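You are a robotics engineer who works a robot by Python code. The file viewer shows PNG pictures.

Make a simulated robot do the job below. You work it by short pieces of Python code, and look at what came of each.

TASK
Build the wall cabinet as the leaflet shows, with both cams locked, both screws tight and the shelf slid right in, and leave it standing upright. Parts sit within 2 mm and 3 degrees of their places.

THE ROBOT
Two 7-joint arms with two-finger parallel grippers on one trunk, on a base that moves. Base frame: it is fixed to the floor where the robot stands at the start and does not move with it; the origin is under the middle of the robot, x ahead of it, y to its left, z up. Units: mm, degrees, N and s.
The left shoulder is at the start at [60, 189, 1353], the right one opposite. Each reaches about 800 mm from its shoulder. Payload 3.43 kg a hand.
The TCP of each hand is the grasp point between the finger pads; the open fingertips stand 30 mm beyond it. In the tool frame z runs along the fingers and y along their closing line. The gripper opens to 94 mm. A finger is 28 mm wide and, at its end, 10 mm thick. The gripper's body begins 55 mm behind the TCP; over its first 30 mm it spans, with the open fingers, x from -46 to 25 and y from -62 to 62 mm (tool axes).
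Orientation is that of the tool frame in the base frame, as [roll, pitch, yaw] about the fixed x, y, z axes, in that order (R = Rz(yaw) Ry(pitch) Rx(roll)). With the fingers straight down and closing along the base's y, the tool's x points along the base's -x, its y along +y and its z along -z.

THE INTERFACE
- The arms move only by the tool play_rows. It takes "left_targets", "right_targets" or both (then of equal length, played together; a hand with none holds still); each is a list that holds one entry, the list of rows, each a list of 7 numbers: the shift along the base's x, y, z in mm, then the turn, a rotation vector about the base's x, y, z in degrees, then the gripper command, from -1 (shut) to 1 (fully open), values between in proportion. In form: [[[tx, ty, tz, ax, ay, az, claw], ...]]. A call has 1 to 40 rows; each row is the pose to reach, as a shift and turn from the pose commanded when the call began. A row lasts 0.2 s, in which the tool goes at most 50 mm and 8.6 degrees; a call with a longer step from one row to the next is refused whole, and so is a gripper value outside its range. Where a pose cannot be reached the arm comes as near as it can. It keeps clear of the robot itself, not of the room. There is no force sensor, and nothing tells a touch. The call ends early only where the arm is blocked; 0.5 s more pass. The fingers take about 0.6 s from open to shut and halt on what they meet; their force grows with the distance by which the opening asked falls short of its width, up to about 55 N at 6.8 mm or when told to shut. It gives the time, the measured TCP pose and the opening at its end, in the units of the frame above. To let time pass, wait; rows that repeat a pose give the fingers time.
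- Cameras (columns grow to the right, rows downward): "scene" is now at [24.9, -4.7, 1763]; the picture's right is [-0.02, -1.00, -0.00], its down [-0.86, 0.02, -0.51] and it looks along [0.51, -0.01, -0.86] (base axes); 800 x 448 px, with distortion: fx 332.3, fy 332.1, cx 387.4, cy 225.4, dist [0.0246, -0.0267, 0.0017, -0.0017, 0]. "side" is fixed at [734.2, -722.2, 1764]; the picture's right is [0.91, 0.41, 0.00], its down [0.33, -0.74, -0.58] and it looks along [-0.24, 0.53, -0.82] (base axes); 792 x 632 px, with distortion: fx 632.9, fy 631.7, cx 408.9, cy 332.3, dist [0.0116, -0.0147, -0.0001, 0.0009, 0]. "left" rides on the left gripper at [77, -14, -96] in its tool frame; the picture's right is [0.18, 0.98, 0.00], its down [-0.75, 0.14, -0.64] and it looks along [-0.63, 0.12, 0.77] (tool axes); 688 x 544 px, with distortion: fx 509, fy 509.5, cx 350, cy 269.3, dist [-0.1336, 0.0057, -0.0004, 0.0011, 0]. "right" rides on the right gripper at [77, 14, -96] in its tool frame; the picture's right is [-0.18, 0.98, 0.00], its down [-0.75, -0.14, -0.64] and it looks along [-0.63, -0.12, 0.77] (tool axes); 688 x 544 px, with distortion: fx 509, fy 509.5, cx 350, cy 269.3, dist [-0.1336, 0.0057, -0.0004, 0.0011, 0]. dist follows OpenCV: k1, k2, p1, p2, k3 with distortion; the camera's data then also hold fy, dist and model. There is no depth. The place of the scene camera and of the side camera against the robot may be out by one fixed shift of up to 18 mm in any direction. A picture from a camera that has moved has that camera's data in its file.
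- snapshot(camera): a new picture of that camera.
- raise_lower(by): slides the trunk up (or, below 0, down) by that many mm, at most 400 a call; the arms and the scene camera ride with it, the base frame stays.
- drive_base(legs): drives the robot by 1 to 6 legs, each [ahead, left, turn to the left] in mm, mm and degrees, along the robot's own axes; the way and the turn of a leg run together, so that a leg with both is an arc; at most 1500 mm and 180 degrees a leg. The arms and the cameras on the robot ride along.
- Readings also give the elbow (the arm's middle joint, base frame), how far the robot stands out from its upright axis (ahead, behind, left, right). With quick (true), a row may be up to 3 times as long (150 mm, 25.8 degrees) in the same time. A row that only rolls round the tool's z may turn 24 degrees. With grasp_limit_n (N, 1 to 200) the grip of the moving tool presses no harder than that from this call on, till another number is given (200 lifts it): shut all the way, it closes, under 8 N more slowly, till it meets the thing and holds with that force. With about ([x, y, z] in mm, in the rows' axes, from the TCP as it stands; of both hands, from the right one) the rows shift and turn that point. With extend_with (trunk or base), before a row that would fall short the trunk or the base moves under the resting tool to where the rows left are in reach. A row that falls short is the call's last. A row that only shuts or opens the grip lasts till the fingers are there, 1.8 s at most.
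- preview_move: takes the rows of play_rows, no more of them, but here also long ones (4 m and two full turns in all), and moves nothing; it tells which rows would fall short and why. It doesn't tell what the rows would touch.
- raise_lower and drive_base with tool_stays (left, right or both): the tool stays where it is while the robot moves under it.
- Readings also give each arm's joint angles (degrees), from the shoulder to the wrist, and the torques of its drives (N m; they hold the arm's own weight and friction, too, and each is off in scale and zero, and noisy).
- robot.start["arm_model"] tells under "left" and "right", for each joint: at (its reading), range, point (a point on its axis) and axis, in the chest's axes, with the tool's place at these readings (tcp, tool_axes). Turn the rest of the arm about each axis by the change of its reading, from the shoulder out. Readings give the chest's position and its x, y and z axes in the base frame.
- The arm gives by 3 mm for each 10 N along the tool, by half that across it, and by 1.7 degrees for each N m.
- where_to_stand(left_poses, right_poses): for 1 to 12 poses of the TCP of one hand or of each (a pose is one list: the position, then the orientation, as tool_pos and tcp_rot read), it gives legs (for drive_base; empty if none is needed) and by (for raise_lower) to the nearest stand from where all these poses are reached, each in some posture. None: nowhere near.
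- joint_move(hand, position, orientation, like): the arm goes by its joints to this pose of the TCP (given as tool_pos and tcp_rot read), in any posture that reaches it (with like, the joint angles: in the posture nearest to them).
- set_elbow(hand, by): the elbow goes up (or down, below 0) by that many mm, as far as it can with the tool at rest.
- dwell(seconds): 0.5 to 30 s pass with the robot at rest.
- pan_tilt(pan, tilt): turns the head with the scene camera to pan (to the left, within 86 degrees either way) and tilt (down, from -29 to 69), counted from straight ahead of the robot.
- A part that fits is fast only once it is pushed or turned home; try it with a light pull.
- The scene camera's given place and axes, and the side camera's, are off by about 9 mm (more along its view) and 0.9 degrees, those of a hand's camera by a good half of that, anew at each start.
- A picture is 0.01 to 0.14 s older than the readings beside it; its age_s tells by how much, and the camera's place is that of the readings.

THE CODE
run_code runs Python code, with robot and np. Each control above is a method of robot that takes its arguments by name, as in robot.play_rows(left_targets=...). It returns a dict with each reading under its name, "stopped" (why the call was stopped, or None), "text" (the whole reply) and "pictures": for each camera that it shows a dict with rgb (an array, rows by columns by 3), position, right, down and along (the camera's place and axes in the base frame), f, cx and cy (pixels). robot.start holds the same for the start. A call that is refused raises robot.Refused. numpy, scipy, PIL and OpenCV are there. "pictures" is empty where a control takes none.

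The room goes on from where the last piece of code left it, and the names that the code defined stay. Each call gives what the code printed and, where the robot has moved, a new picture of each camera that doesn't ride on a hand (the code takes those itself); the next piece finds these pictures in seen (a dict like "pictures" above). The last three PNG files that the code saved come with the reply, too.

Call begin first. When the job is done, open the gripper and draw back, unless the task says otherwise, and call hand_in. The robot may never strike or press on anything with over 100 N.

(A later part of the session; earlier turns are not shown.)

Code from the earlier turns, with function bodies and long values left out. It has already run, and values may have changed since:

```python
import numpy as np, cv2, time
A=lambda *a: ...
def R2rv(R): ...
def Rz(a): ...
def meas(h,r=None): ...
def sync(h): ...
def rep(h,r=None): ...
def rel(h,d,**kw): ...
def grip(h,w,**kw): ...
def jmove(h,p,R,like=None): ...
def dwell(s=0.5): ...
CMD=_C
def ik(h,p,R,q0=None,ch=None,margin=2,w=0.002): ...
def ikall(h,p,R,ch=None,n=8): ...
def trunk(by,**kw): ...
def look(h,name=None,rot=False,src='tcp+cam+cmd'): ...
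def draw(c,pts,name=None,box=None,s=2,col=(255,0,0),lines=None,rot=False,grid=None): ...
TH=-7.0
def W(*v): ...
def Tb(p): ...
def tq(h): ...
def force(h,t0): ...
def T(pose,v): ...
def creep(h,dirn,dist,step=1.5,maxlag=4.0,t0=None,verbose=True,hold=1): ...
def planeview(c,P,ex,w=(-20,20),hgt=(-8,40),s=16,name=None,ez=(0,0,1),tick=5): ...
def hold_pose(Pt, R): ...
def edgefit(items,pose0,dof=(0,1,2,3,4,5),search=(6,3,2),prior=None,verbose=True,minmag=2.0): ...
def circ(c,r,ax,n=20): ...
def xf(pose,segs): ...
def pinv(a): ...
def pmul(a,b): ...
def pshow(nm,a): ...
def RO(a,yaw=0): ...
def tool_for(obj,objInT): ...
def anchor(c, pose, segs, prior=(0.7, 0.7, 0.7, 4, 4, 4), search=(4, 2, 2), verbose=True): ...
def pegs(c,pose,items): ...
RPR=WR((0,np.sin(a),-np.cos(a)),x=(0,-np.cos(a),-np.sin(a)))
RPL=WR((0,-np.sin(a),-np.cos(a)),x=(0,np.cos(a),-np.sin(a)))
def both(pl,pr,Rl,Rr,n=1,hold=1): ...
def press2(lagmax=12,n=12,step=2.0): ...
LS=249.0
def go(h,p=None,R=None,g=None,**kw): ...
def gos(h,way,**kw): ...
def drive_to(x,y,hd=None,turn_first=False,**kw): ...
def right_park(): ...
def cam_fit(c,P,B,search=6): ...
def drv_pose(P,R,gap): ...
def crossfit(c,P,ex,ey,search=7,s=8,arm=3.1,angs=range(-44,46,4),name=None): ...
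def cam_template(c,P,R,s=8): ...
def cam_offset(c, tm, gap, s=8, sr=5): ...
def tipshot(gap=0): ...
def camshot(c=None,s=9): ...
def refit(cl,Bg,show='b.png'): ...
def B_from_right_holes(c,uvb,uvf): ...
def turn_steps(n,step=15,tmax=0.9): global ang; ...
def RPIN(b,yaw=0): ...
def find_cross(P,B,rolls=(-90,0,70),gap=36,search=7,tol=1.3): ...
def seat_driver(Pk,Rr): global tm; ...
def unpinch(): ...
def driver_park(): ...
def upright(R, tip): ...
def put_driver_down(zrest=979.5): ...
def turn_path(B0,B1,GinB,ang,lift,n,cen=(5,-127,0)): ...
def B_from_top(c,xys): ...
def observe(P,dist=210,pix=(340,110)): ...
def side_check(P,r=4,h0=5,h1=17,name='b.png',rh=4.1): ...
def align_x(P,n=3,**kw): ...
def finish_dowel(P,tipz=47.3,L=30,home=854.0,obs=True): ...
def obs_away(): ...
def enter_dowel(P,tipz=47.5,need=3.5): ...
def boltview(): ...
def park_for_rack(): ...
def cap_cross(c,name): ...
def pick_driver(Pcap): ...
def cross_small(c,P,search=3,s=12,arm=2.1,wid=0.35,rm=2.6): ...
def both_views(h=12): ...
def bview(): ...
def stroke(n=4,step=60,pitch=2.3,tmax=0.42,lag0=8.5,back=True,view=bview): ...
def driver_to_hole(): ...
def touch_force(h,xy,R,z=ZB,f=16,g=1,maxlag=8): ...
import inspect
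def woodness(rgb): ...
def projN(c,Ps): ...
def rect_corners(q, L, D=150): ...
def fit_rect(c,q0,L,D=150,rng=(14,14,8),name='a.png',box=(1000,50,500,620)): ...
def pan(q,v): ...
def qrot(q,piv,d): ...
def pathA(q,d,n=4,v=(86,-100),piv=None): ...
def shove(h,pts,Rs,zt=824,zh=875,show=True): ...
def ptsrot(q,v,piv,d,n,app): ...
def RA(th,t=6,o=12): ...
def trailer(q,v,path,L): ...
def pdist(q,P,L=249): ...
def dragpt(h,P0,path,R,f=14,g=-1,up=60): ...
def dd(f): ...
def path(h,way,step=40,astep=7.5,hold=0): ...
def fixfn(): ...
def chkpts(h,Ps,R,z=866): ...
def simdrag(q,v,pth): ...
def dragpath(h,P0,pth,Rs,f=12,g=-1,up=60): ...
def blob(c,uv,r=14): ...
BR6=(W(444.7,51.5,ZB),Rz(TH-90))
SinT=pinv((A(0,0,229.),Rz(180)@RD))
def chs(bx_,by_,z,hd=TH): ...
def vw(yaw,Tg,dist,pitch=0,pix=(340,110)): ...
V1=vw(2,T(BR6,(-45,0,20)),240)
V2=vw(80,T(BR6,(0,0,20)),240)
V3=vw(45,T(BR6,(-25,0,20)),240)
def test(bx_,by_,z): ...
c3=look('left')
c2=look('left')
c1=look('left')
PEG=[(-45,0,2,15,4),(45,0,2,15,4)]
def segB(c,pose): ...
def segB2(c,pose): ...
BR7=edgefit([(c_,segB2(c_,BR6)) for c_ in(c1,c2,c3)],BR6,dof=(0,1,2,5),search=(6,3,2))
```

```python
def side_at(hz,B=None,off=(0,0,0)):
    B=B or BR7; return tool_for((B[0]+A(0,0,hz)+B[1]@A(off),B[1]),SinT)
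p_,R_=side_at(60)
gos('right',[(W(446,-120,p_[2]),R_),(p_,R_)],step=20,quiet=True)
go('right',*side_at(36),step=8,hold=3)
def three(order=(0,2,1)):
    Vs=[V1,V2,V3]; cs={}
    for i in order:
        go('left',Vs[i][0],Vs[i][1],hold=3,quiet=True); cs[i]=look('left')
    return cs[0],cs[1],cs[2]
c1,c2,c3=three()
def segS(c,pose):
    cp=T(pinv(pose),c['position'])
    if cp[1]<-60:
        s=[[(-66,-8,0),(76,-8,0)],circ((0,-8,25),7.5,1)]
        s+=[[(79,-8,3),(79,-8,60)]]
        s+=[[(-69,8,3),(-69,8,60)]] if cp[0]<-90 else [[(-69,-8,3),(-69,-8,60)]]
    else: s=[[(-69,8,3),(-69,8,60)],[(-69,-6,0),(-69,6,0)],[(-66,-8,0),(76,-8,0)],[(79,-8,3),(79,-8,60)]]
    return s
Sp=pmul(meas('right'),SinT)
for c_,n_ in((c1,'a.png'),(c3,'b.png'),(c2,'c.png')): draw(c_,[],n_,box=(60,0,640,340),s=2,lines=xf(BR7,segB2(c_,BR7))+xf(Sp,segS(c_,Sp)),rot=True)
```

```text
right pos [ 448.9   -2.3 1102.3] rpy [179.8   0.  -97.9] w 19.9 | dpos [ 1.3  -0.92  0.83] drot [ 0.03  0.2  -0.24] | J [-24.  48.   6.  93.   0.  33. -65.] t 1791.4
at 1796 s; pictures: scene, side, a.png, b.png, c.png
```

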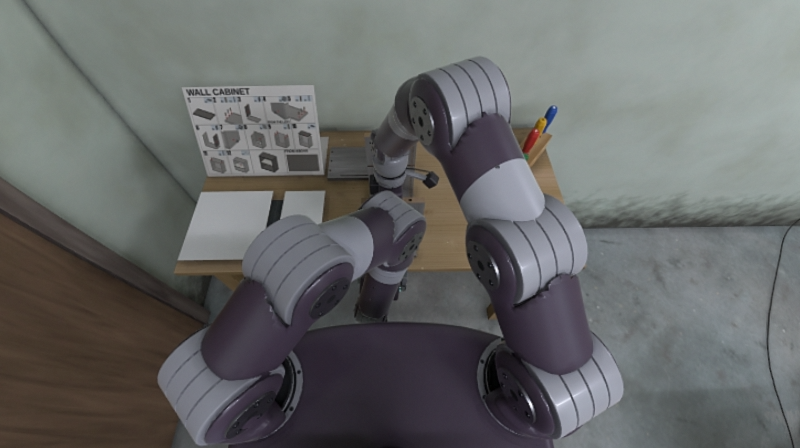

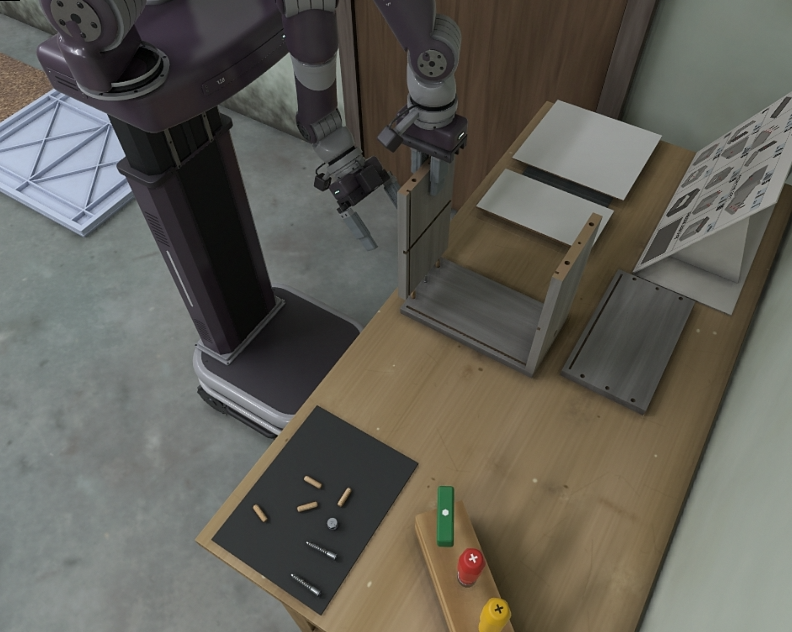

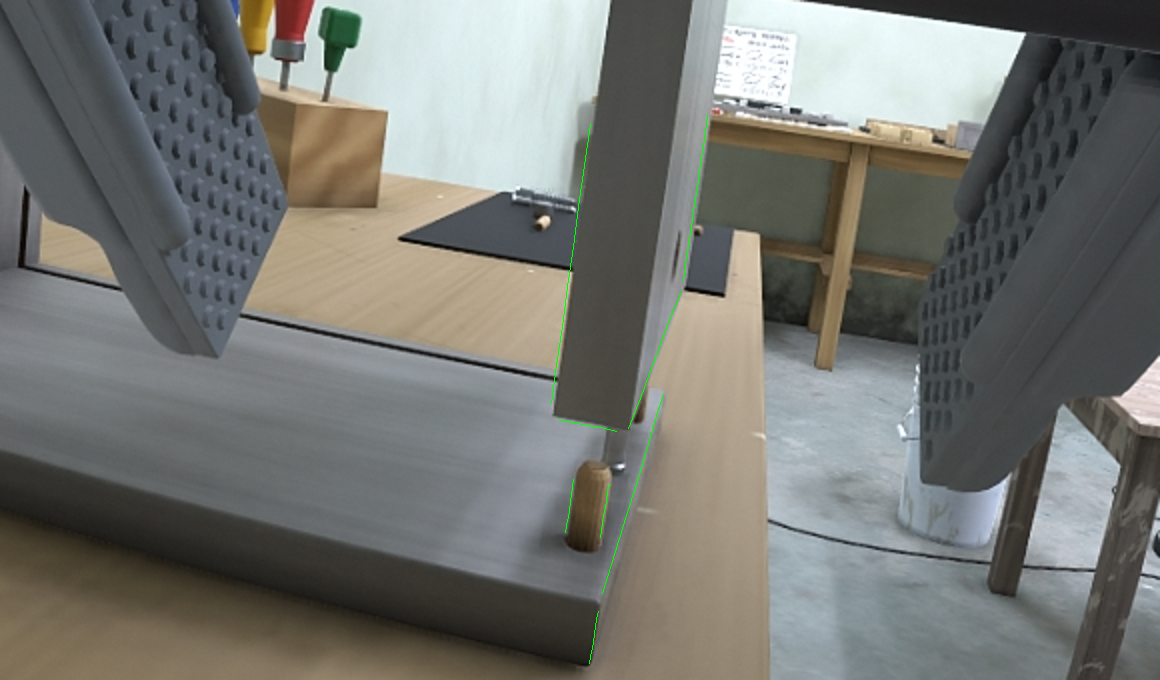

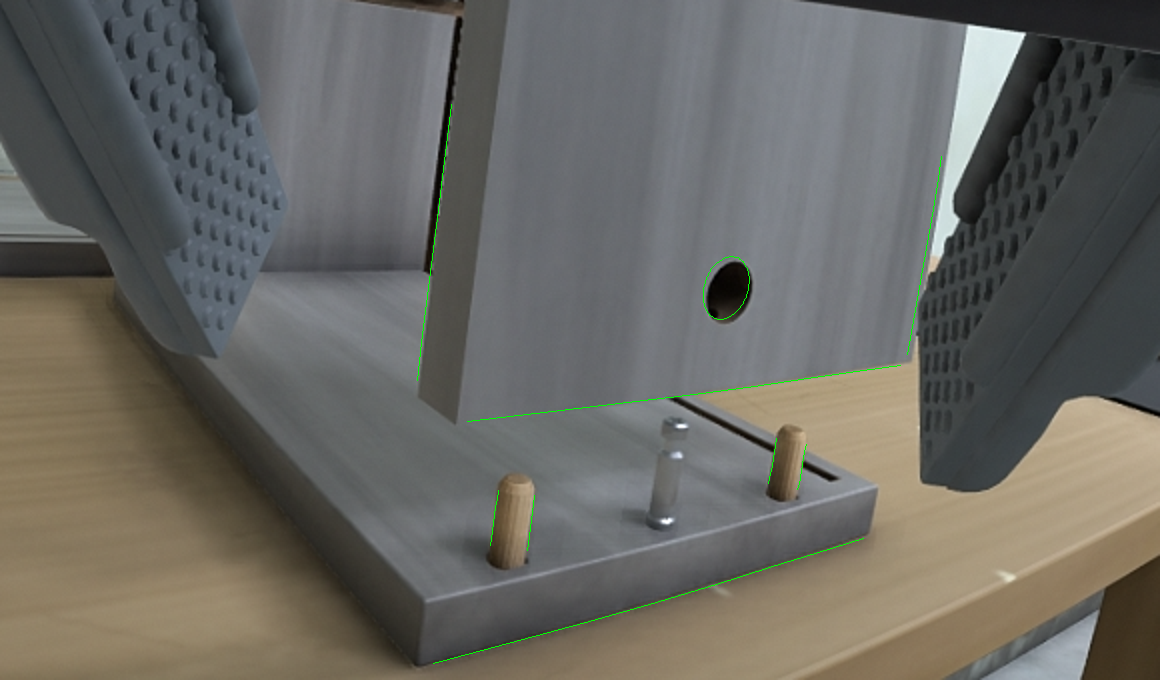

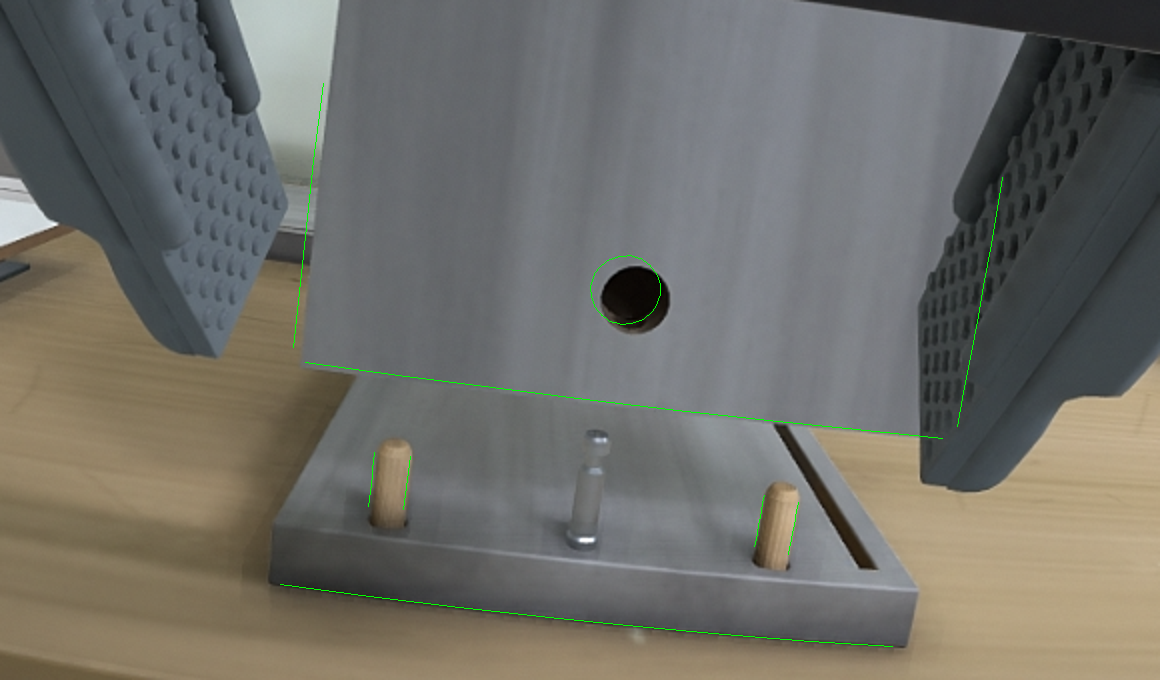

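```python
def segBa(c,pose):
    cp=T(pinv(pose),c['position']); s=segB2(c,pose)
    if cp[1]<-60: s+=[[(79,-8,-2),(79,-8,-14)]]
    s+=[[(-69.5,-4,-16),(-69.5,100,-16)]] if cp[0]<-100 else [[(-69,-8,-2),(-69,-8,-14)]]
    return s
def segS(c,pose):
    cp=T(pinv(pose),c['position'])
    if cp[0]>-90: return [[(-66,-8,0),(62,-8,0)],circ((0,-8,24),7.5,1),[(-69,-8,3),(-69,-8,70)]]
    if cp[1]<-60: return [[(-66,-8,0),(76,-8,0)],circ((0,-8,24),7.5,1),[(79,-8,25),(79,-8,90)],[(-69,-8,3),(-69,-8,70)]]
    return [[(-69,8,3),(-69,8,70)],[(-69,-6,0),(-69,6,0)],[(-69,-8,3),(-69,-8,70)],[(-66,-8,0),(76,-8,0)],[(79,-8,3),(79,-8,70)]]
def side_fit(cs,S0,verbose=True):
    ca=[anchor(c,BR7,segBa(c,BR7),prior=(1.0,1.0,1.0,4,4,4),verbose=False) for c in cs]
    for a,c in zip(ca,cs): print('anchor shift',(a['position']-c['position']).round(2))
    S=edgefit([(c,segS(c,S0)) for c in ca],S0,search=(6,3,2),verbose=verbose)
    D=pmul(pinv(BR7),S); print('side in B:',D[0].round(2),R2rv(D[1]).round(2)); return S,ca
Sf,ca=side_fit((c1,c2,c3),Sp)
for c_,n_ in zip(ca,('a.png','b.png','c.png')): draw(c_,[],n_,box=(160,0,540,300),s=2,lines=xf(BR7,segBa(c_,BR7))+xf(Sf,segS(c_,Sf)),rot=True)
```

```text
anchor shift [ 1.28  0.02 -0.51]
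anchor shift [-0.13  0.28  0.57]
anchor shift [ 3.3   0.11 -6.97]
fit dx [ 1.47 -0.07 -0.18  0.19 -0.33 -0.5 ]
   [(0, 25, -0.3, 0.3), (1, 4, -0.2, 0.2), (2, 26, 0.0, 0.0), (3, 54, -0.0, 0.2), (4, 26, -0.0, 0.1)]
   [(0, 50, 0.1, 0.3), (1, 18, 0.1, 1.1), (2, 26, -0.0, 0.1)]
   [(0, 20, -1.5, 1.5), (1, 11, -0.6, 1.0), (2, 11, -1.8, 1.8), (3, 26, 0.2, 0.2)]
side in B: [ 2.41 -0.25 36.25] [-0.02 -0.33 -0.74]
at 1796 s; pictures: a.png, b.png, c.png
```

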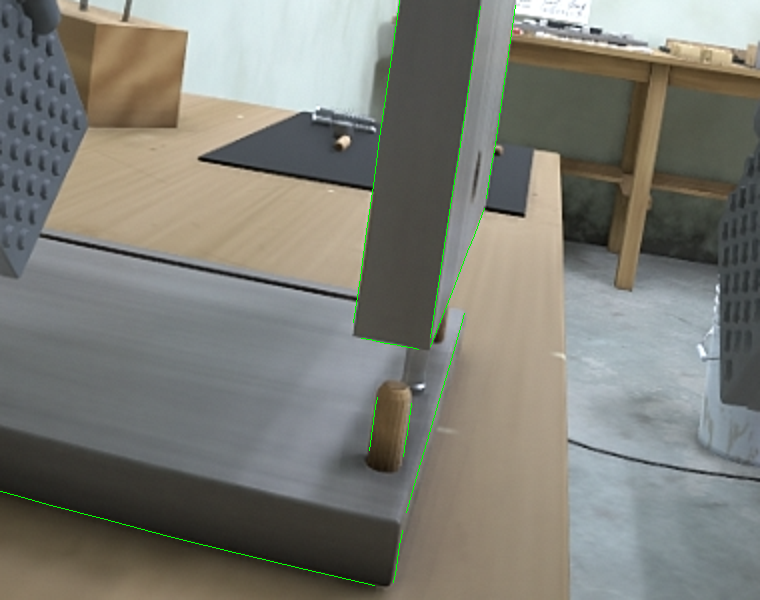

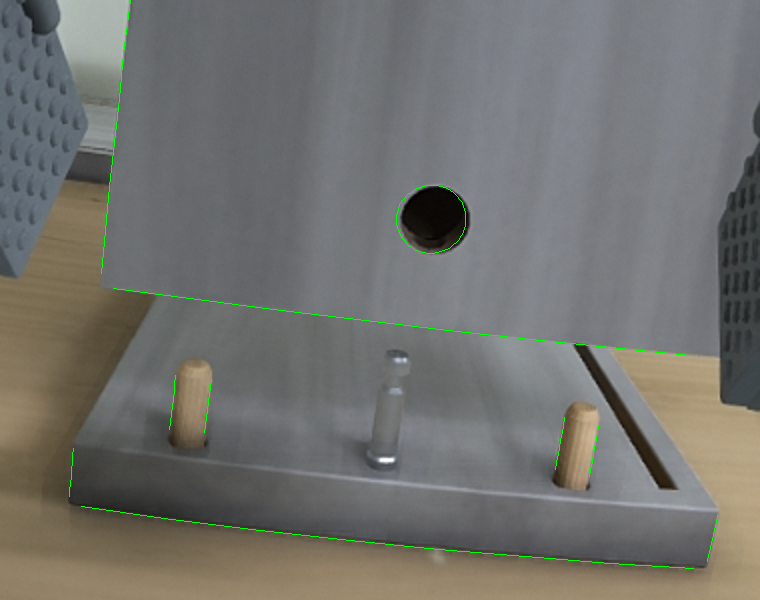

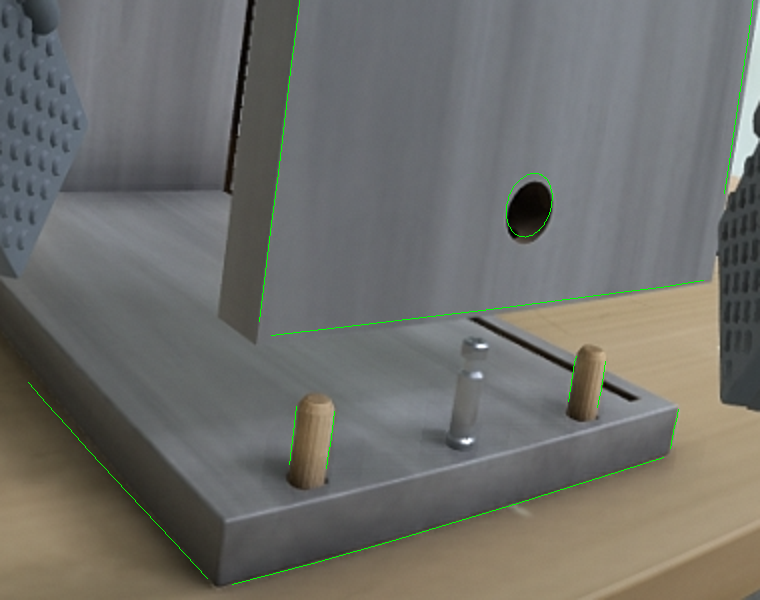

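```python
Sf,ca=side_fit((c1,c2),Sp)
def correct(Sf,hz,frac=1.0):
    goal=(BR7[0]+A(0,0,hz),BR7[1]); D=pmul(goal,pinv(Sf)); p,R=pmul(D,(CMD['right'][0],CMD['right'][1]))
    go('right',p,R,step=4,astep=1,hold=3); return goal
S0=correct(Sf,30)
c2=look('left'); go('left',V3[0],V3[1],quiet=True); go('left',V1[0],V1[1],hold=3,quiet=True); c1=look('left')
Sf,ca=side_fit((c1,c2),S0)
planeview(ca[1],T(BR7,(0,-8,0)),BR7[1][:,0],(-80,70),(-20,70),7,'a.png');planeview(ca[0],T(BR7,(-69,0,0)),-BR7[1][:,1],(-30,30),(-20,70),7,'b.png');
```

```text
anchor shift [ 1.28  0.02 -0.51]
anchor shift [-0.13  0.28  0.57]
fit dx [ 1.61 -0.11 -0.13  0.13 -0.41 -0.45]
   [(0, 25, -0.0, 0.0), (1, 4, -0.2, 0.2), (2, 26, -0.0, 0.0), (3, 55, 0.0, 0.0), (4, 26, 0.0, 0.0)]
   [(0, 50, 0.0, 0.2), (1, 20, 0.2, 1.1), (2, 26, 0.0, 0.0)]
side in B: [ 2.55 -0.29 36.3 ] [-0.07 -0.41 -0.7 ]
right pos [ 448.3   -1.1 1095.8] rpy [-179.7    0.5  -97.2] w 19.9 | dpos [ 0.6  -0.62  0.61] drot [ 0.06 -0.24 -0.24] | J [-24.  48.   6.  93.   1.  31. -66.] t 1797.8 
anchor shift [-3.41  0.44 -0.27]
anchor shift [-0.34  0.13  0.72]
fit dx [-1.26  0.08  0.27  1.38  0.17  0.28]
   [(0, 26, 0.0, 0.0), (1, 4, 1.0, 1.0), (2, 26, 0.0, 0.0), (3, 52, 0.0, 0.0), (4, 26, 0.0, 0.0)]
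   [(0, 50, -0.0, 0.2), (1, 20, 0.3, 0.5), (2, 26, 0.0, 0.2)]
side in B: [-1.26  0.08 30.27] [1.38 0.17 0.28]
at 1801 s; pictures: scene, side, a.png, b.png
```

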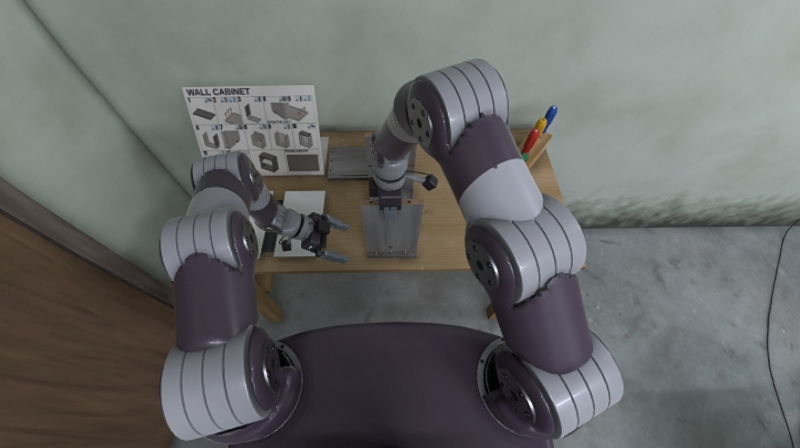

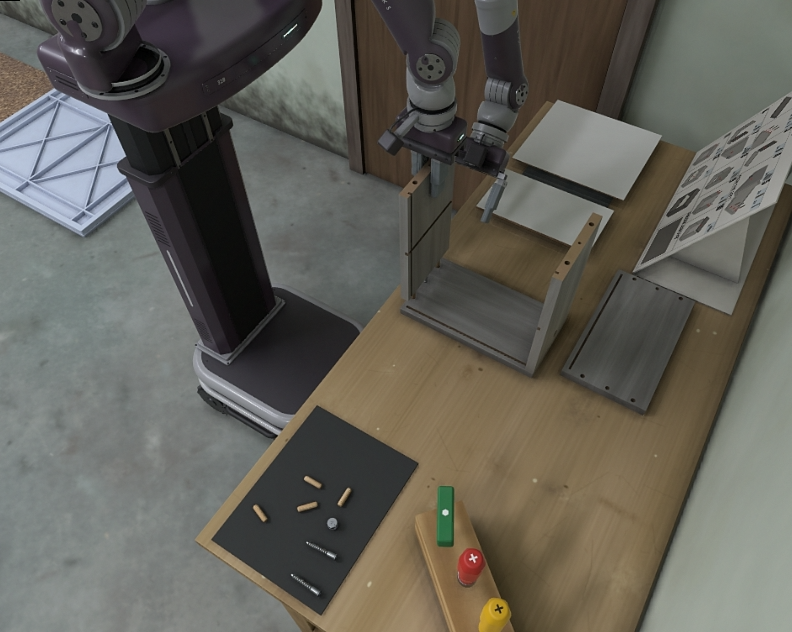

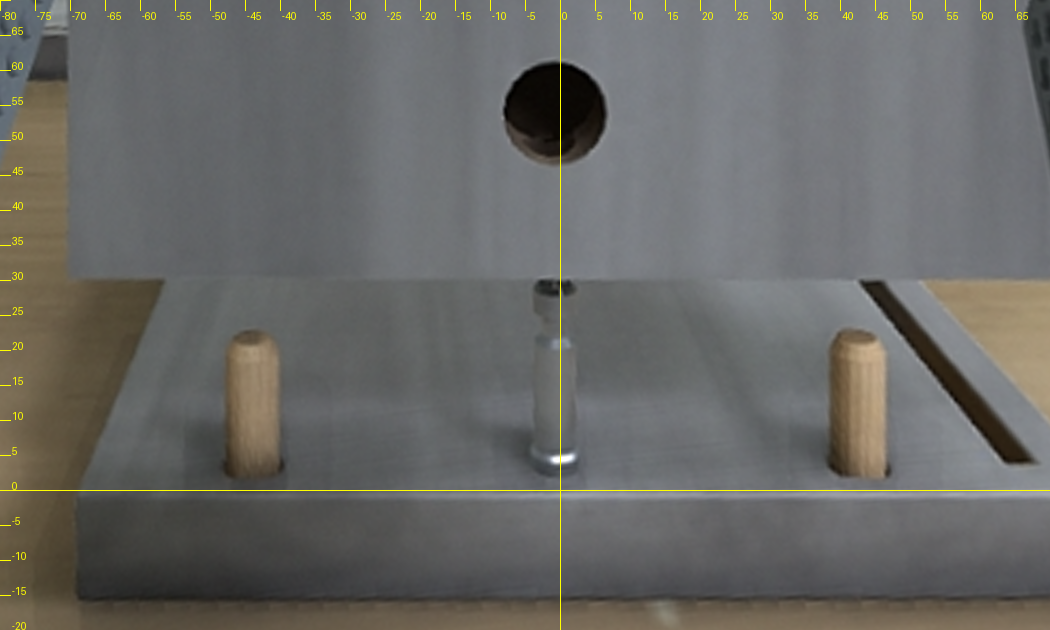

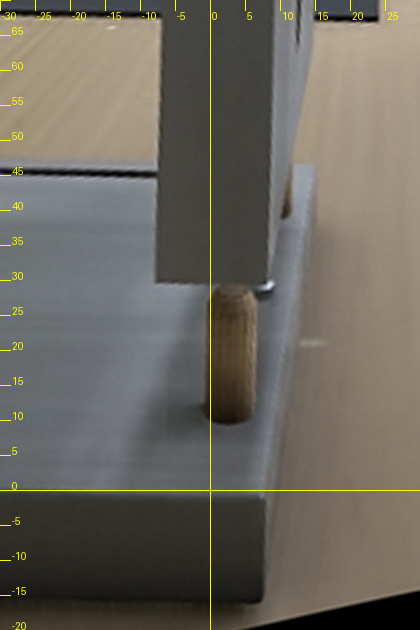

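```python
def segBa(c,pose):
    cp=T(pinv(pose),c['position']); s=segB2(c,pose)
    if cp[1]<-60: s+=[[(79,-8,-2),(79,-8,-14)],[(-69,-8,-2),(-69,-8,-14)]]
    else: s+=[[(-69,-6,-0.6),(-69,30,-0.6)]]
    return s
def side_fit(cs,S0,verbose=False):
    ca=[anchor(c,BR7,segBa(c,BR7),prior=(1.0,1.0,1.0,8,8,8),verbose=False) for c in cs]
    for a,c in zip(ca,cs): print('anchor shift',(a['position']-c['position']).round(2),end=' ')
    S=edgefit([(c,segS(c,S0)) for c in ca],S0,search=(6,3,2),verbose=verbose)
    D=pmul(pinv(BR7),S); print('side in B:',D[0].round(2),R2rv(D[1]).round(2)); return S,ca
Sf,ca=side_fit((c1,c2),S0)
planeview(ca[0],T(BR7,(-69,0,0)),-BR7[1][:,1],(-30,30),(-20,70),7,'b.png');
```

```text
anchor shift [-1.34  0.18  0.27] anchor shift [-0.31  0.15  0.77] side in B: [-1.55  0.64 29.94] [0.28 0.16 0.29]
at 1801 s; pictures: b.png
```

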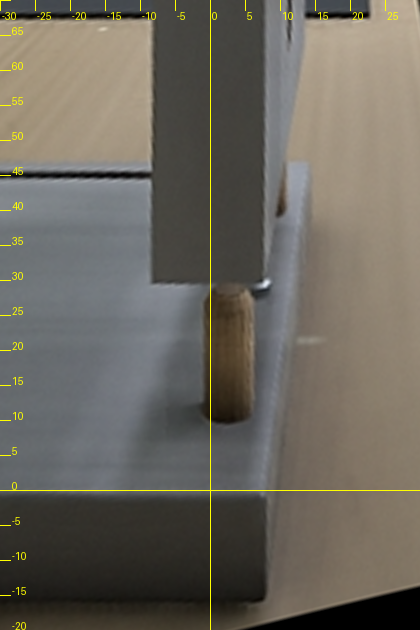

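```python
rel('right',BR7[1]@A(1.0,-0.4,0),hold=3); tR=tq('right')
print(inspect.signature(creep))
log=creep('right',(0,0,-1),18,step=1.5,maxlag=3.5,t0=tR)
rep('right'); c1=look('left'); planeview(c1,T(BR7,(-69,0,0)),-BR7[1][:,1],(-30,30),(-20,70),7,'b.png');
```

```text
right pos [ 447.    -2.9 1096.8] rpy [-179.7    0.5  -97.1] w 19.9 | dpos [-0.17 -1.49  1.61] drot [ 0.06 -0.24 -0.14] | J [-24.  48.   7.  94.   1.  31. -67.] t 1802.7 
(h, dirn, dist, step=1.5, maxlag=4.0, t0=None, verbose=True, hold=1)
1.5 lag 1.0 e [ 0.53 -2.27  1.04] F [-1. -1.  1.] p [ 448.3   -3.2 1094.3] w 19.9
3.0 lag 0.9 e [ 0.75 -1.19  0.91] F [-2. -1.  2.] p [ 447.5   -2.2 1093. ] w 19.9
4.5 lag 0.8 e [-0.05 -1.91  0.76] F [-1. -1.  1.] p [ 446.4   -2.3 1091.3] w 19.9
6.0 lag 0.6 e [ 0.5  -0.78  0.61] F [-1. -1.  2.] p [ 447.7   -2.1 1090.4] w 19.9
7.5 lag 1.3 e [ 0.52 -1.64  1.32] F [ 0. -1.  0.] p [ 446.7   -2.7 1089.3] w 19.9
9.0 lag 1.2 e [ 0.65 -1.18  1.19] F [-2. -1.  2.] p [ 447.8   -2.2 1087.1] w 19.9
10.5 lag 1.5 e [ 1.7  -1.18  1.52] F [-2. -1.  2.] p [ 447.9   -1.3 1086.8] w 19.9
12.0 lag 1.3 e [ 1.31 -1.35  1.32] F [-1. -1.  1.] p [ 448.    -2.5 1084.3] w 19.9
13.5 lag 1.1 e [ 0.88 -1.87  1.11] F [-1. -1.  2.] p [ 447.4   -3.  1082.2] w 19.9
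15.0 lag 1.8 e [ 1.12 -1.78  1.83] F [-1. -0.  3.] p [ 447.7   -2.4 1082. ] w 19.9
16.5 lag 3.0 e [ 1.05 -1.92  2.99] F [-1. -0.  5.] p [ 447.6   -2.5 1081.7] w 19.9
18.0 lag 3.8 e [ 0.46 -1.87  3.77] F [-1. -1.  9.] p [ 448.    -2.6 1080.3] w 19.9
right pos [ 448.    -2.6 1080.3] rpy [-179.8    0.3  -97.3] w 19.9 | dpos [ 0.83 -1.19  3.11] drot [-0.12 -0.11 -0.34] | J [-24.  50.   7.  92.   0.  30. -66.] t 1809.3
at 1809 s; pictures: scene, side, b.png
```

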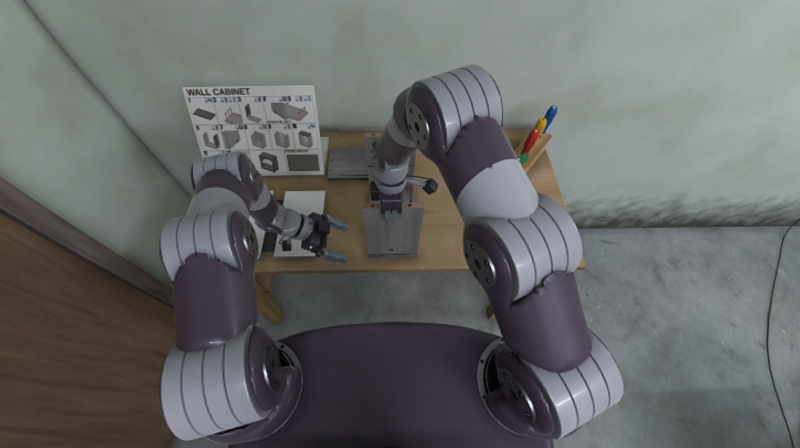

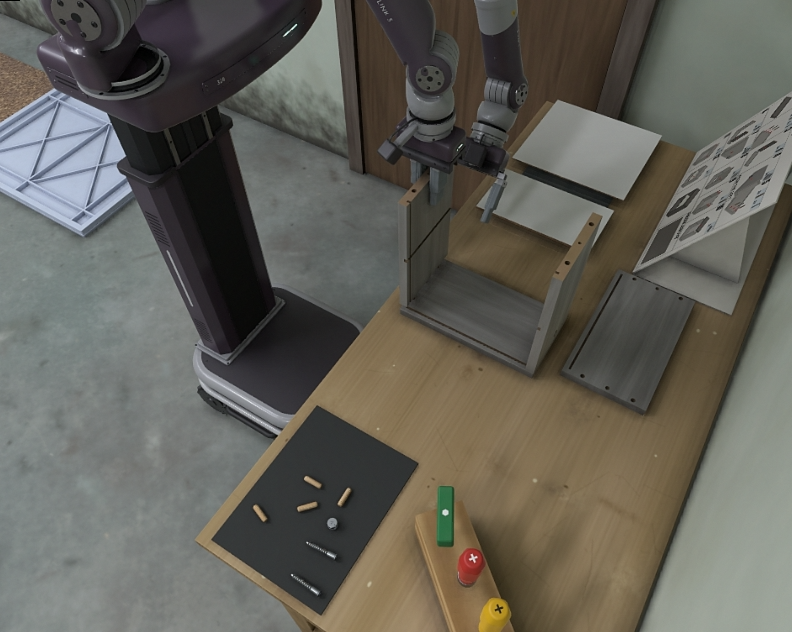

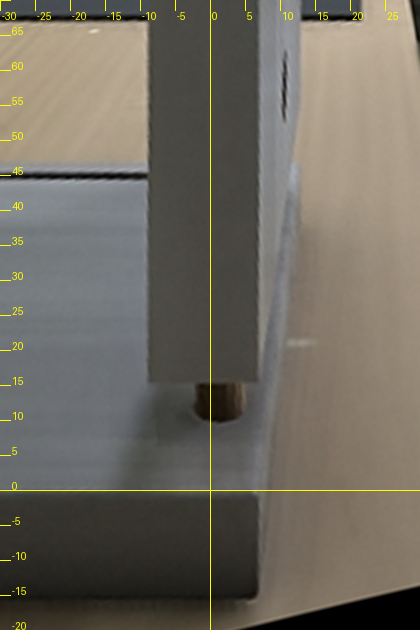

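```python
log=creep('right',(0,0,-1),22,step=2,maxlag=12,t0=tR)
rep('right'); c1=look('left'); planeview(c1,T(BR7,(-69,0,0)),-BR7[1][:,1],(-30,30),(-20,70),7,'b.png');
```

```text
2.0 lag 5.9 e [-0.16 -0.96  5.93] F [-1. -1. 12.] p [ 447.1   -1.7 1081.3] w 19.9
4.0 lag 6.7 e [ 0.06 -1.53  6.65] F [-2. -1. 14.] p [ 447.4   -2.9 1079.3] w 19.9
6.0 lag 8.3 e [ 0.51 -0.93  8.3 ] F [-1. -2. 16.] p [ 447.    -1.8 1079.6] w 19.9
8.0 lag 9.9 e [ 1.02 -1.17  9.89] F [-2. -1. 18.] p [ 447.5   -1.8 1079.2] w 19.9
10.0 lag 11.1 e [ 0.1  -1.03 11.15] F [-1. -2. 22.] p [ 446.9   -2.2 1077.5] w 19.9
12.0 lag 12.4 e [ 1.13 -2.09 12.43] F [-2. -2. 25.] p [ 448.2   -3.8 1077.2] w 19.9
right pos [ 448.2   -3.8 1077.2] rpy [-179.8    0.2  -97.3] w 19.9 | dpos [ 1.03 -2.39 12.01] drot [-0.22 -0.1  -0.34] | J [-24.  51.   7.  91.   0.  30. -66.] t 1812.7
at 1813 s; pictures: scene, side, b.png
```

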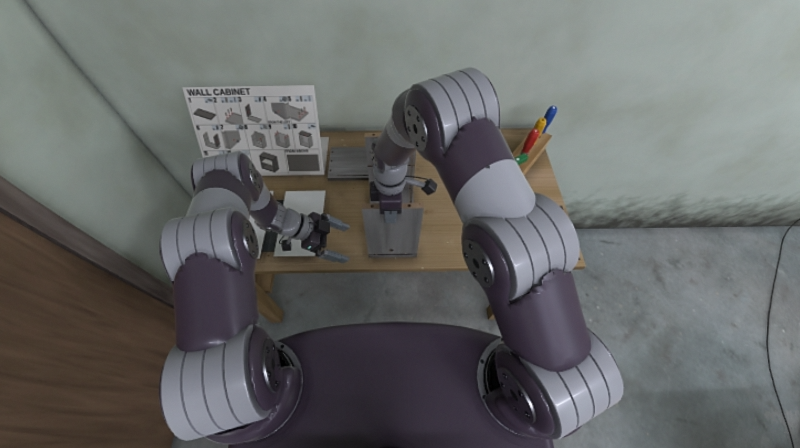

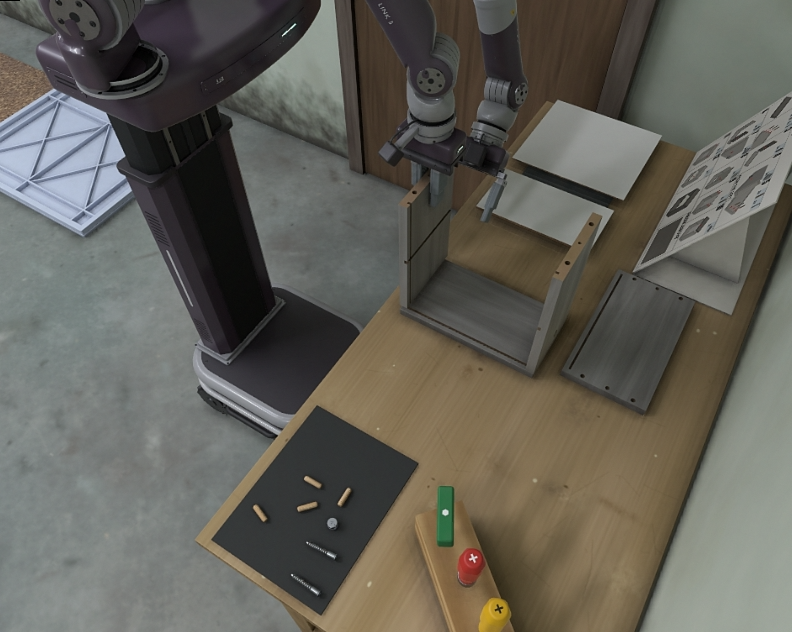

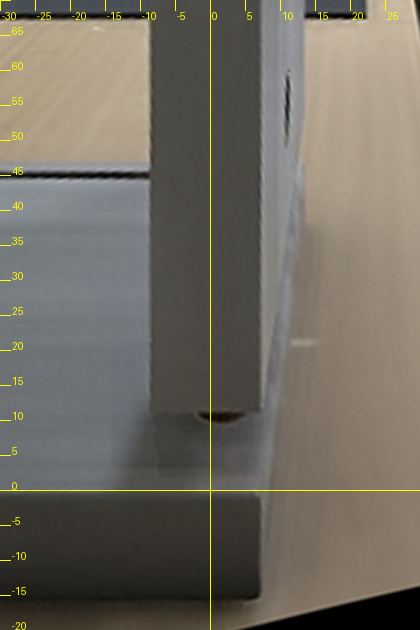

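```python
rel('right',(0,0,10.5),step=4,hold=2); grip('right',50); rel('right',(0,0,90),step=20,quiet=True)
go('left',W(380,260,1040),V3[1])
def presspose(B,zt):
    return hold_pose(T(B,(-58,0,zt)),RPL),hold_pose(T(B,(64,0,zt)),RPR)
pl,pr=presspose(BR7,LS+11)
print(Tb(pl),Tb(pr))
for b_ in((160,53,1390),(100,53,1390),(40,53,1390),(-20,60,1360)):
    ch=chs(*b_); print(b_,[x[1].round().tolist() for x in ikall('left',pl,RPL,ch=ch)][:3],'R',ik('right',pr,RPR,ch=ch)[0].round())
```

```text
right pos [ 446.9   -2.9 1076.7] rpy [-179.9    0.4  -97.1] w 19.9 | dpos [-0.27 -1.49  1.01] drot [-0.01 -0.03 -0.14] | J [-24.  50.   8.  92.   1.  29. -66.] t 1813.7 
right pos [ 447.2   -2.9 1077.1] rpy [-179.9    0.4  -97.1] w 50.0 | dpos [ 0.03 -1.49  1.41] drot [-0.01 -0.03 -0.14] | J [-24.  51.   8.  92.   1.  30. -66.] t 1814.5 
left pos [ 410.4  212.3 1039.6] rpy [-179.9   44.9  128.1] w 93.8 | dpos [ 1.55  0.55 -0.4 ] drot [0.04 0.12 0.03] | J [ 26.  39.  42. 106. -64. -48.  -9.] t 1818.4 
[ 445.09  105.41 1129.08] [ 443.7    -5.06 1129.08]
(160, 53, 1390) [[-21.0, 22.0, 33.0, 126.0, -65.0, -15.0, -4.0], [-21.0, 32.0, 18.0, 135.0, -54.0, -17.0, -16.0], [-21.0, 30.0, 21.0, 133.0, 125.0, 17.0, 166.0]] R [ -19.   -4.   69.  104.   66.   16. -136.]
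(100, 53, 1390) [[-17.0, 35.0, 15.0, 124.0, -93.0, -14.0, 21.0], [-17.0, 42.0, 4.0, 130.0, -88.0, -14.0, 15.0], [-17.0, 47.0, -6.0, 136.0, -85.0, -14.0, 12.0]] R [ -15.   11.   55.   99.   54.   18. -128.]
(40, 53, 1390) [[-14.0, 40.0, 14.0, 111.0, -128.0, -18.0, 54.0], [-14.0, 45.0, 4.0, 117.0, -125.0, -18.0, 51.0], [-14.0, 34.0, 24.0, 105.0, 48.0, 19.0, -122.0]] R [ -12.   26.   38.   97.   44.   22. -119.]
(-20, 60, 1360) [[-13.0, 39.0, 15.0, 96.0, -150.0, -29.0, 76.0], [-13.0, 44.0, 7.0, 101.0, -149.0, -29.0, 75.0], [-13.0, 44.0, 6.0, 102.0, 31.0, 29.0, -105.0]] R [  -9.   38.   16.   97.   31.   30. -108.]
at 1818 s; pictures: scene, side
```

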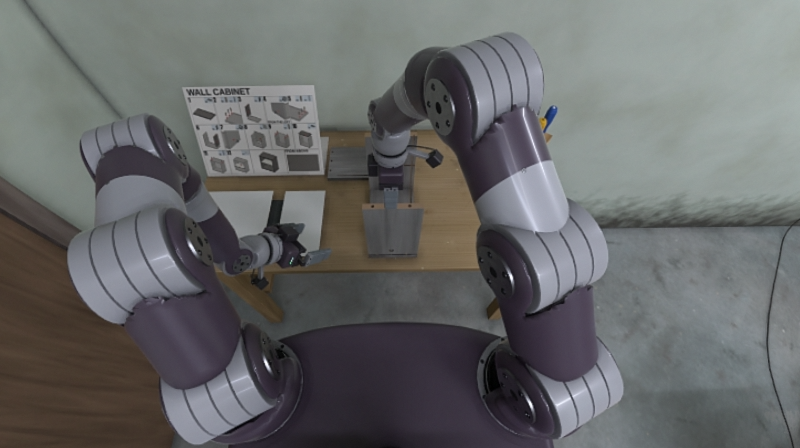

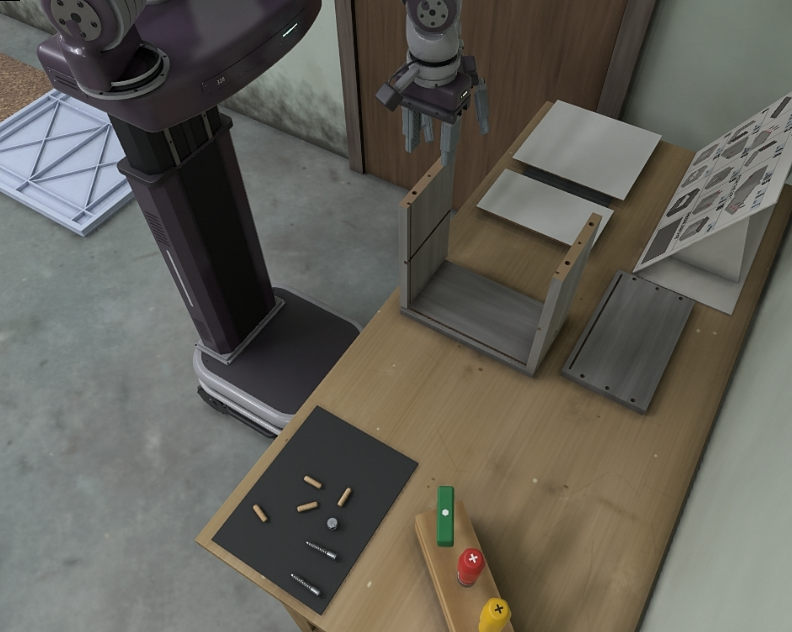

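```python
trunk(30); dwell(0.8); sync('left'); sync('right')
go('left',W(350,300,1150),V3[1],quiet=True)
go('right',W(420,-60,1200),RPR,g=-1,quiet=True)
drive_to(160,53); CMD['right'][2]=-1
pl,pr=presspose(BR7,LS+11)
go('right',pr+A(0,0,40),RPR,g=-1)
gos('left',[(W(470,200,1190),Rz(20)@RO(28),-1),(pl+A(0,0,40),RPL,-1)],hold=2)
cl=look('left'); cr=look('right')
top=xf((BR7[0]+A(0,0,LS+11),BR7[1]),[[(-69,-8,0),(79,-8,0),(79,8,0),(-69,8,0),(-69,-8,0)]])
draw(cl,[],'a.png',s=1,lines=top); draw(cr,[],'b.png',s=1,lines=top);
```

```text
chest [-10.4, 63.8, 1373.6] None []
base [168.5, 34.6, -7.4] chest [174.3, 33.4, 1374.4] None []
base(table) (array([162.93,  54.86]), -7.4) L [ 535.27  293.12 1150.3 ] R [ 605.29  -67.13 1199.7 ]
right pos [ 440.   -57.5 1168.4] rpy [-179.9   15.   -97. ] w 0.0 | dpos [ 0.23  1.6  -0.68] drot [-0.01 -0.1  -0.03] | J [ -20.    3.   40.  125.   66.   15. -135.] t 1827.4 
left pos [ 455.7   50.8 1169. ] rpy [-179.9   14.9   83.1] w 0.0 | dpos [ 1.08  0.41 -0.08] drot [0.11 0.08 0.07] | J [-20.  19.  16. 139. -95. -14.  26.] t 1830.9
at 1831 s; pictures: scene, side, a.png, b.png
```

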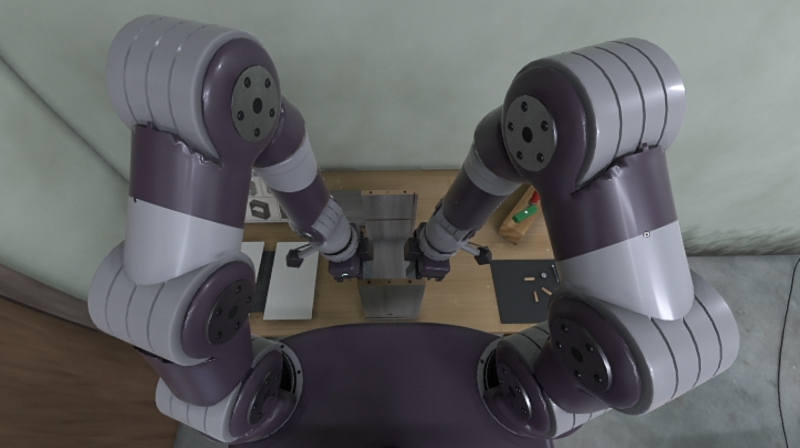

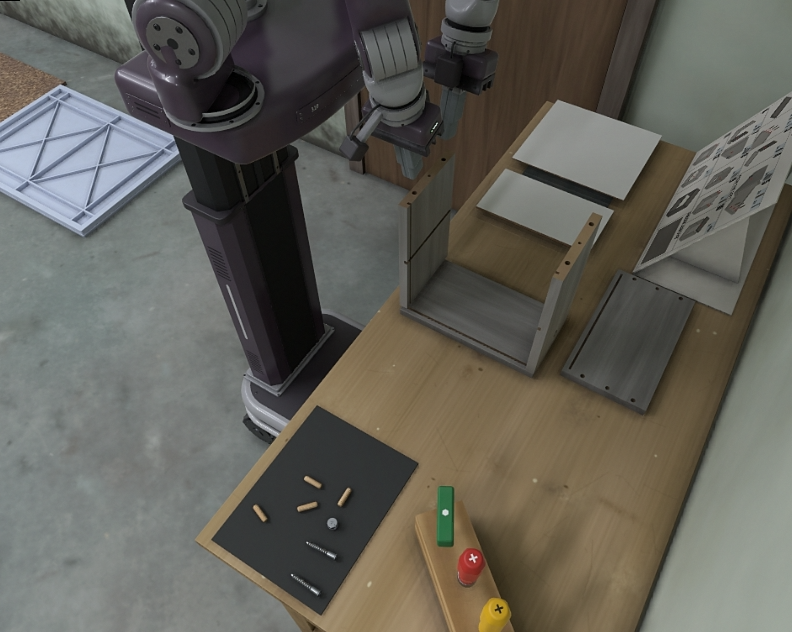

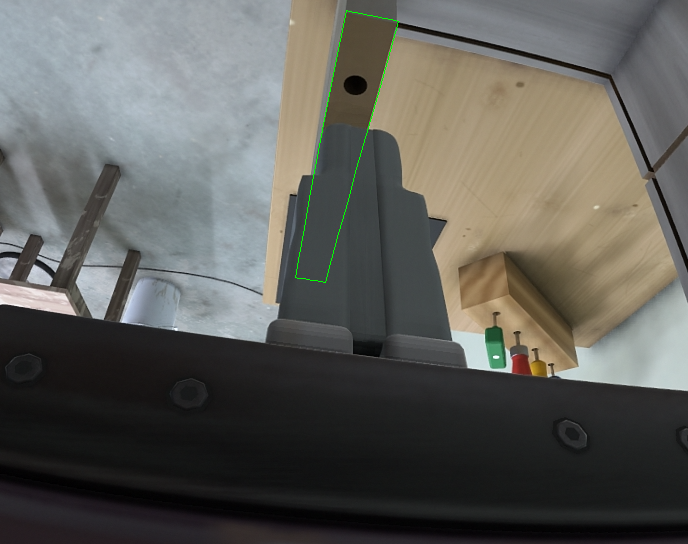

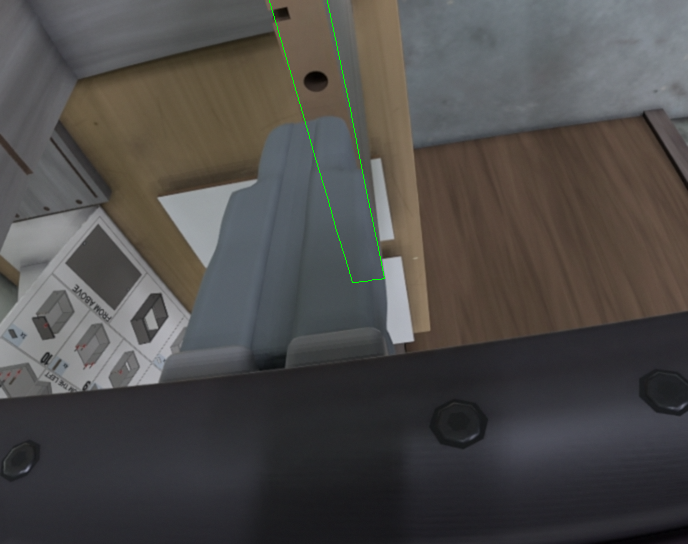

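```python
both(pl+A(0,0,4),pr+A(0,0,4),RPL,RPR,n=6,hold=3); rep('left'); rep('right'); tL=tq('left'); tR=tq('right')
press2(11.5,n=16)
print('expected final TCP z',pl[2]-11-0.7)
```

```text
left pos [ 453.7   51.1 1133.5] rpy [-179.9   14.9   83.1] w 0.0 | dpos [-0.92  0.71  0.42] drot [0.11 0.08 0.07] | J [-20.  15.  35. 127. -80. -14.  11.] t 1833.3 
right pos [ 440.1  -57.8 1132.5] rpy [-180.    15.1  -97. ] w 0.0 | dpos [ 0.33  1.3  -0.58] drot [ 0.1  -0.01  0.  ] | J [ -20.    1.   54.  115.   73.   15. -142.] t 1833.3 
('l', array([-0.92,  0.51,  0.72]), array([-0., -0., -1.]), 1131.8) ('r', array([-0.07,  2.  , -0.08]), array([-1., -0.,  1.]), 1131.0)
('l', array([ 0.58,  0.81, -0.78]), array([ 1., -0., -1.]), 1128.3) ('r', array([ 1.03,  2.3 , -0.88]), array([ 1.,  0., -2.]), 1128.2)
('l', array([0.08, 0.81, 1.22]), array([1., 0., 7.]), 1128.3) ('r', array([0.73, 1.1 , 0.52]), array([0., 1., 1.]), 1127.6)
('l', array([-0.72,  1.31,  2.92]), array([ 1.,  2., 18.]), 1128.0) ('r', array([0.33, 1.5 , 2.52]), array([-0.,  1., 12.]), 1127.6)
('l', array([-0.92,  2.01,  3.82]), array([-0., -0., 23.]), 1126.9) ('r', array([0.43, 0.8 , 3.12]), array([ 2.,  3., 11.]), 1126.2)
('l', array([-2.12,  0.21,  4.32]), array([ 2.,  2., 27.]), 1125.4) ('r', array([-1.17,  1.8 ,  4.42]), array([ 2.,  1., 12.]), 1125.5)
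('l', array([-0.22,  1.41,  6.12]), array([ 1.,  1., 30.]), 1125.2) ('r', array([0.43, 2.3 , 5.22]), array([ 1., -0., 17.]), 1124.3)
('l', array([-0.72,  1.31,  6.02]), array([ 1.,  3., 38.]), 1123.1) ('r', array([0.33, 1.4 , 6.82]), array([ 3.,  4., 15.]), 1123.9)
('l', array([-2.02,  1.51,  7.42]), array([ 2.,  2., 34.]), 1122.5) ('r', array([-0.67,  2.2 ,  7.62]), array([ 2.,  1., 20.]), 1122.7)
('l', array([-1.42,  1.31,  7.92]), array([ 2.,  3., 39.]), 1121.0) ('r', array([-0.97,  2.  ,  8.22]), array([ 3.,  1., 23.]), 1121.3)
('l', array([-0.32,  1.01,  9.02]), array([ 1.,  3., 45.]), 1120.1) ('r', array([-0.87,  2.8 ,  9.02]), array([ 3.,  1., 25.]), 1120.1)
('l', array([-0.72,  1.01,  9.62]), array([-0.,  3., 52.]), 1118.7) ('r', array([-1.27,  2.4 , 10.32]), array([ 4.,  1., 25.]), 1119.4)
('l', array([-1.22,  2.21,  9.5 ]), array([ 3.,  6., 54.]), 1116.7) ('r', array([-2.27,  1.6 , 11.2 ]), array([ 3., -1., 28.]), 1119.1)
('l', array([-1.02,  2.31, 11.3 ]), array([-1.,  3., 60.]), 1116.5) ('r', array([-2.17,  1.5 , 11.3 ]), array([ 4.,  4., 26.]), 1118.9)
expected final TCP z 1117.3757013258694
at 1841 s; pictures: scene, side
```

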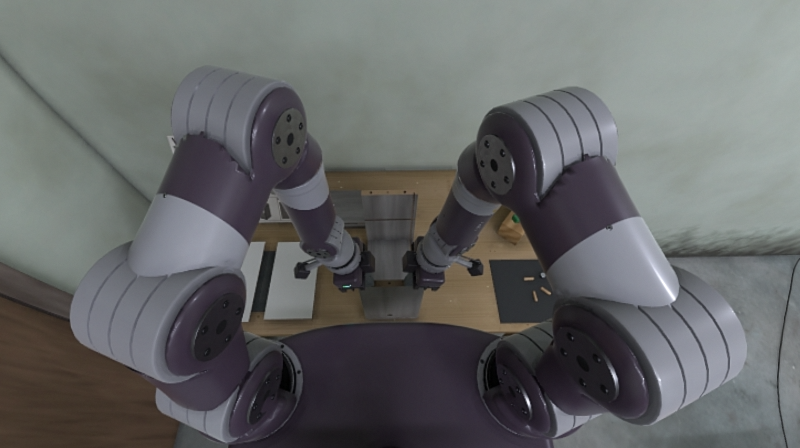

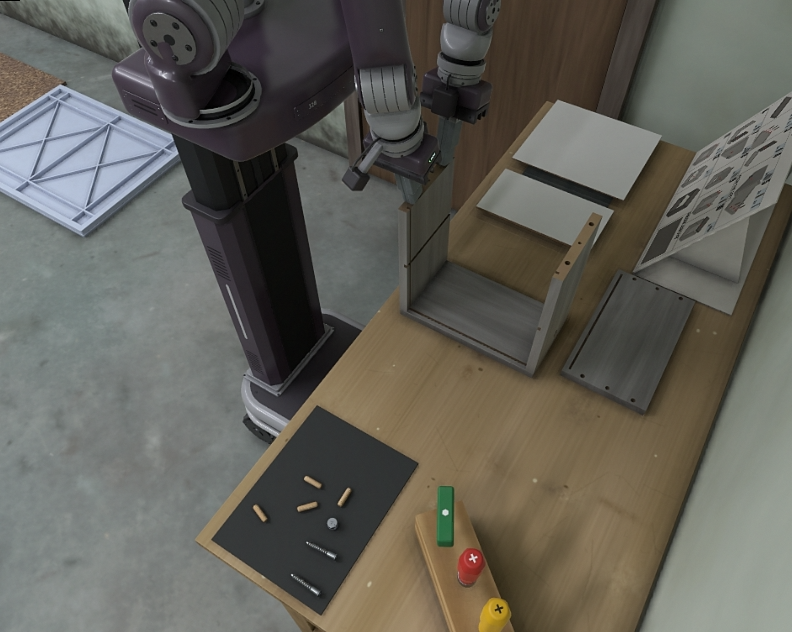

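```python
def press2b(lags,n=8,step=1.5):
    for i in range(n):
        e={h:meas(h)[0]-CMD[h][0] for h in CMD}
        d={h:float(np.clip(lags[h]-e[h][2],-step*2,step)) for h in CMD}
        if max(abs(x) for x in d.values())<0.5: break
        both(CMD['left'][0]-A(0,0,d['left']),CMD['right'][0]-A(0,0,d['right']),CMD['left'][1],CMD['right'][1],hold=2)
        print(*[(h[0],(meas(h)[0]-CMD[h][0]).round(1),force(h,t).round(0),float(meas(h)[0][2])) for h,t in (('left',tL),('right',tR))])
press2b({'left':8,'right':13.5})
rep('left');rep('right')
```

```text
('l', array([-1.1,  2.1,  8.2]), array([ 2.,  1., 48.]), 1116.4) ('r', array([-2.3,  1.3, 12.5]), array([ 2., -1., 33.]), 1118.6)
('l', array([-1.,  2.,  8.]), array([ 1.,  3., 46.]), 1116.4) ('r', array([-2.2,  1.3, 13.5]), array([ 2.,  2., 34.]), 1118.6)
left pos [ 453.6   52.4 1116.4] rpy [179.5  15.   82.8] w 0.0 | dpos [-1.02  2.01  8.  ] drot [-0.06 -0.48 -0.07] | J [-20.  14.  44. 120. -75. -14.   6.] t 1842.6 
right pos [ 437.6  -57.8 1118.6] rpy [-179.    15.1  -96.8] w 0.0 | dpos [-2.17  1.3  13.5 ] drot [-0.02 -0.97 -0.06] | J [ -20.    1.   60.  110.   80.   14. -149.] t 1842.6
at 1843 s; pictures: scene, side
```

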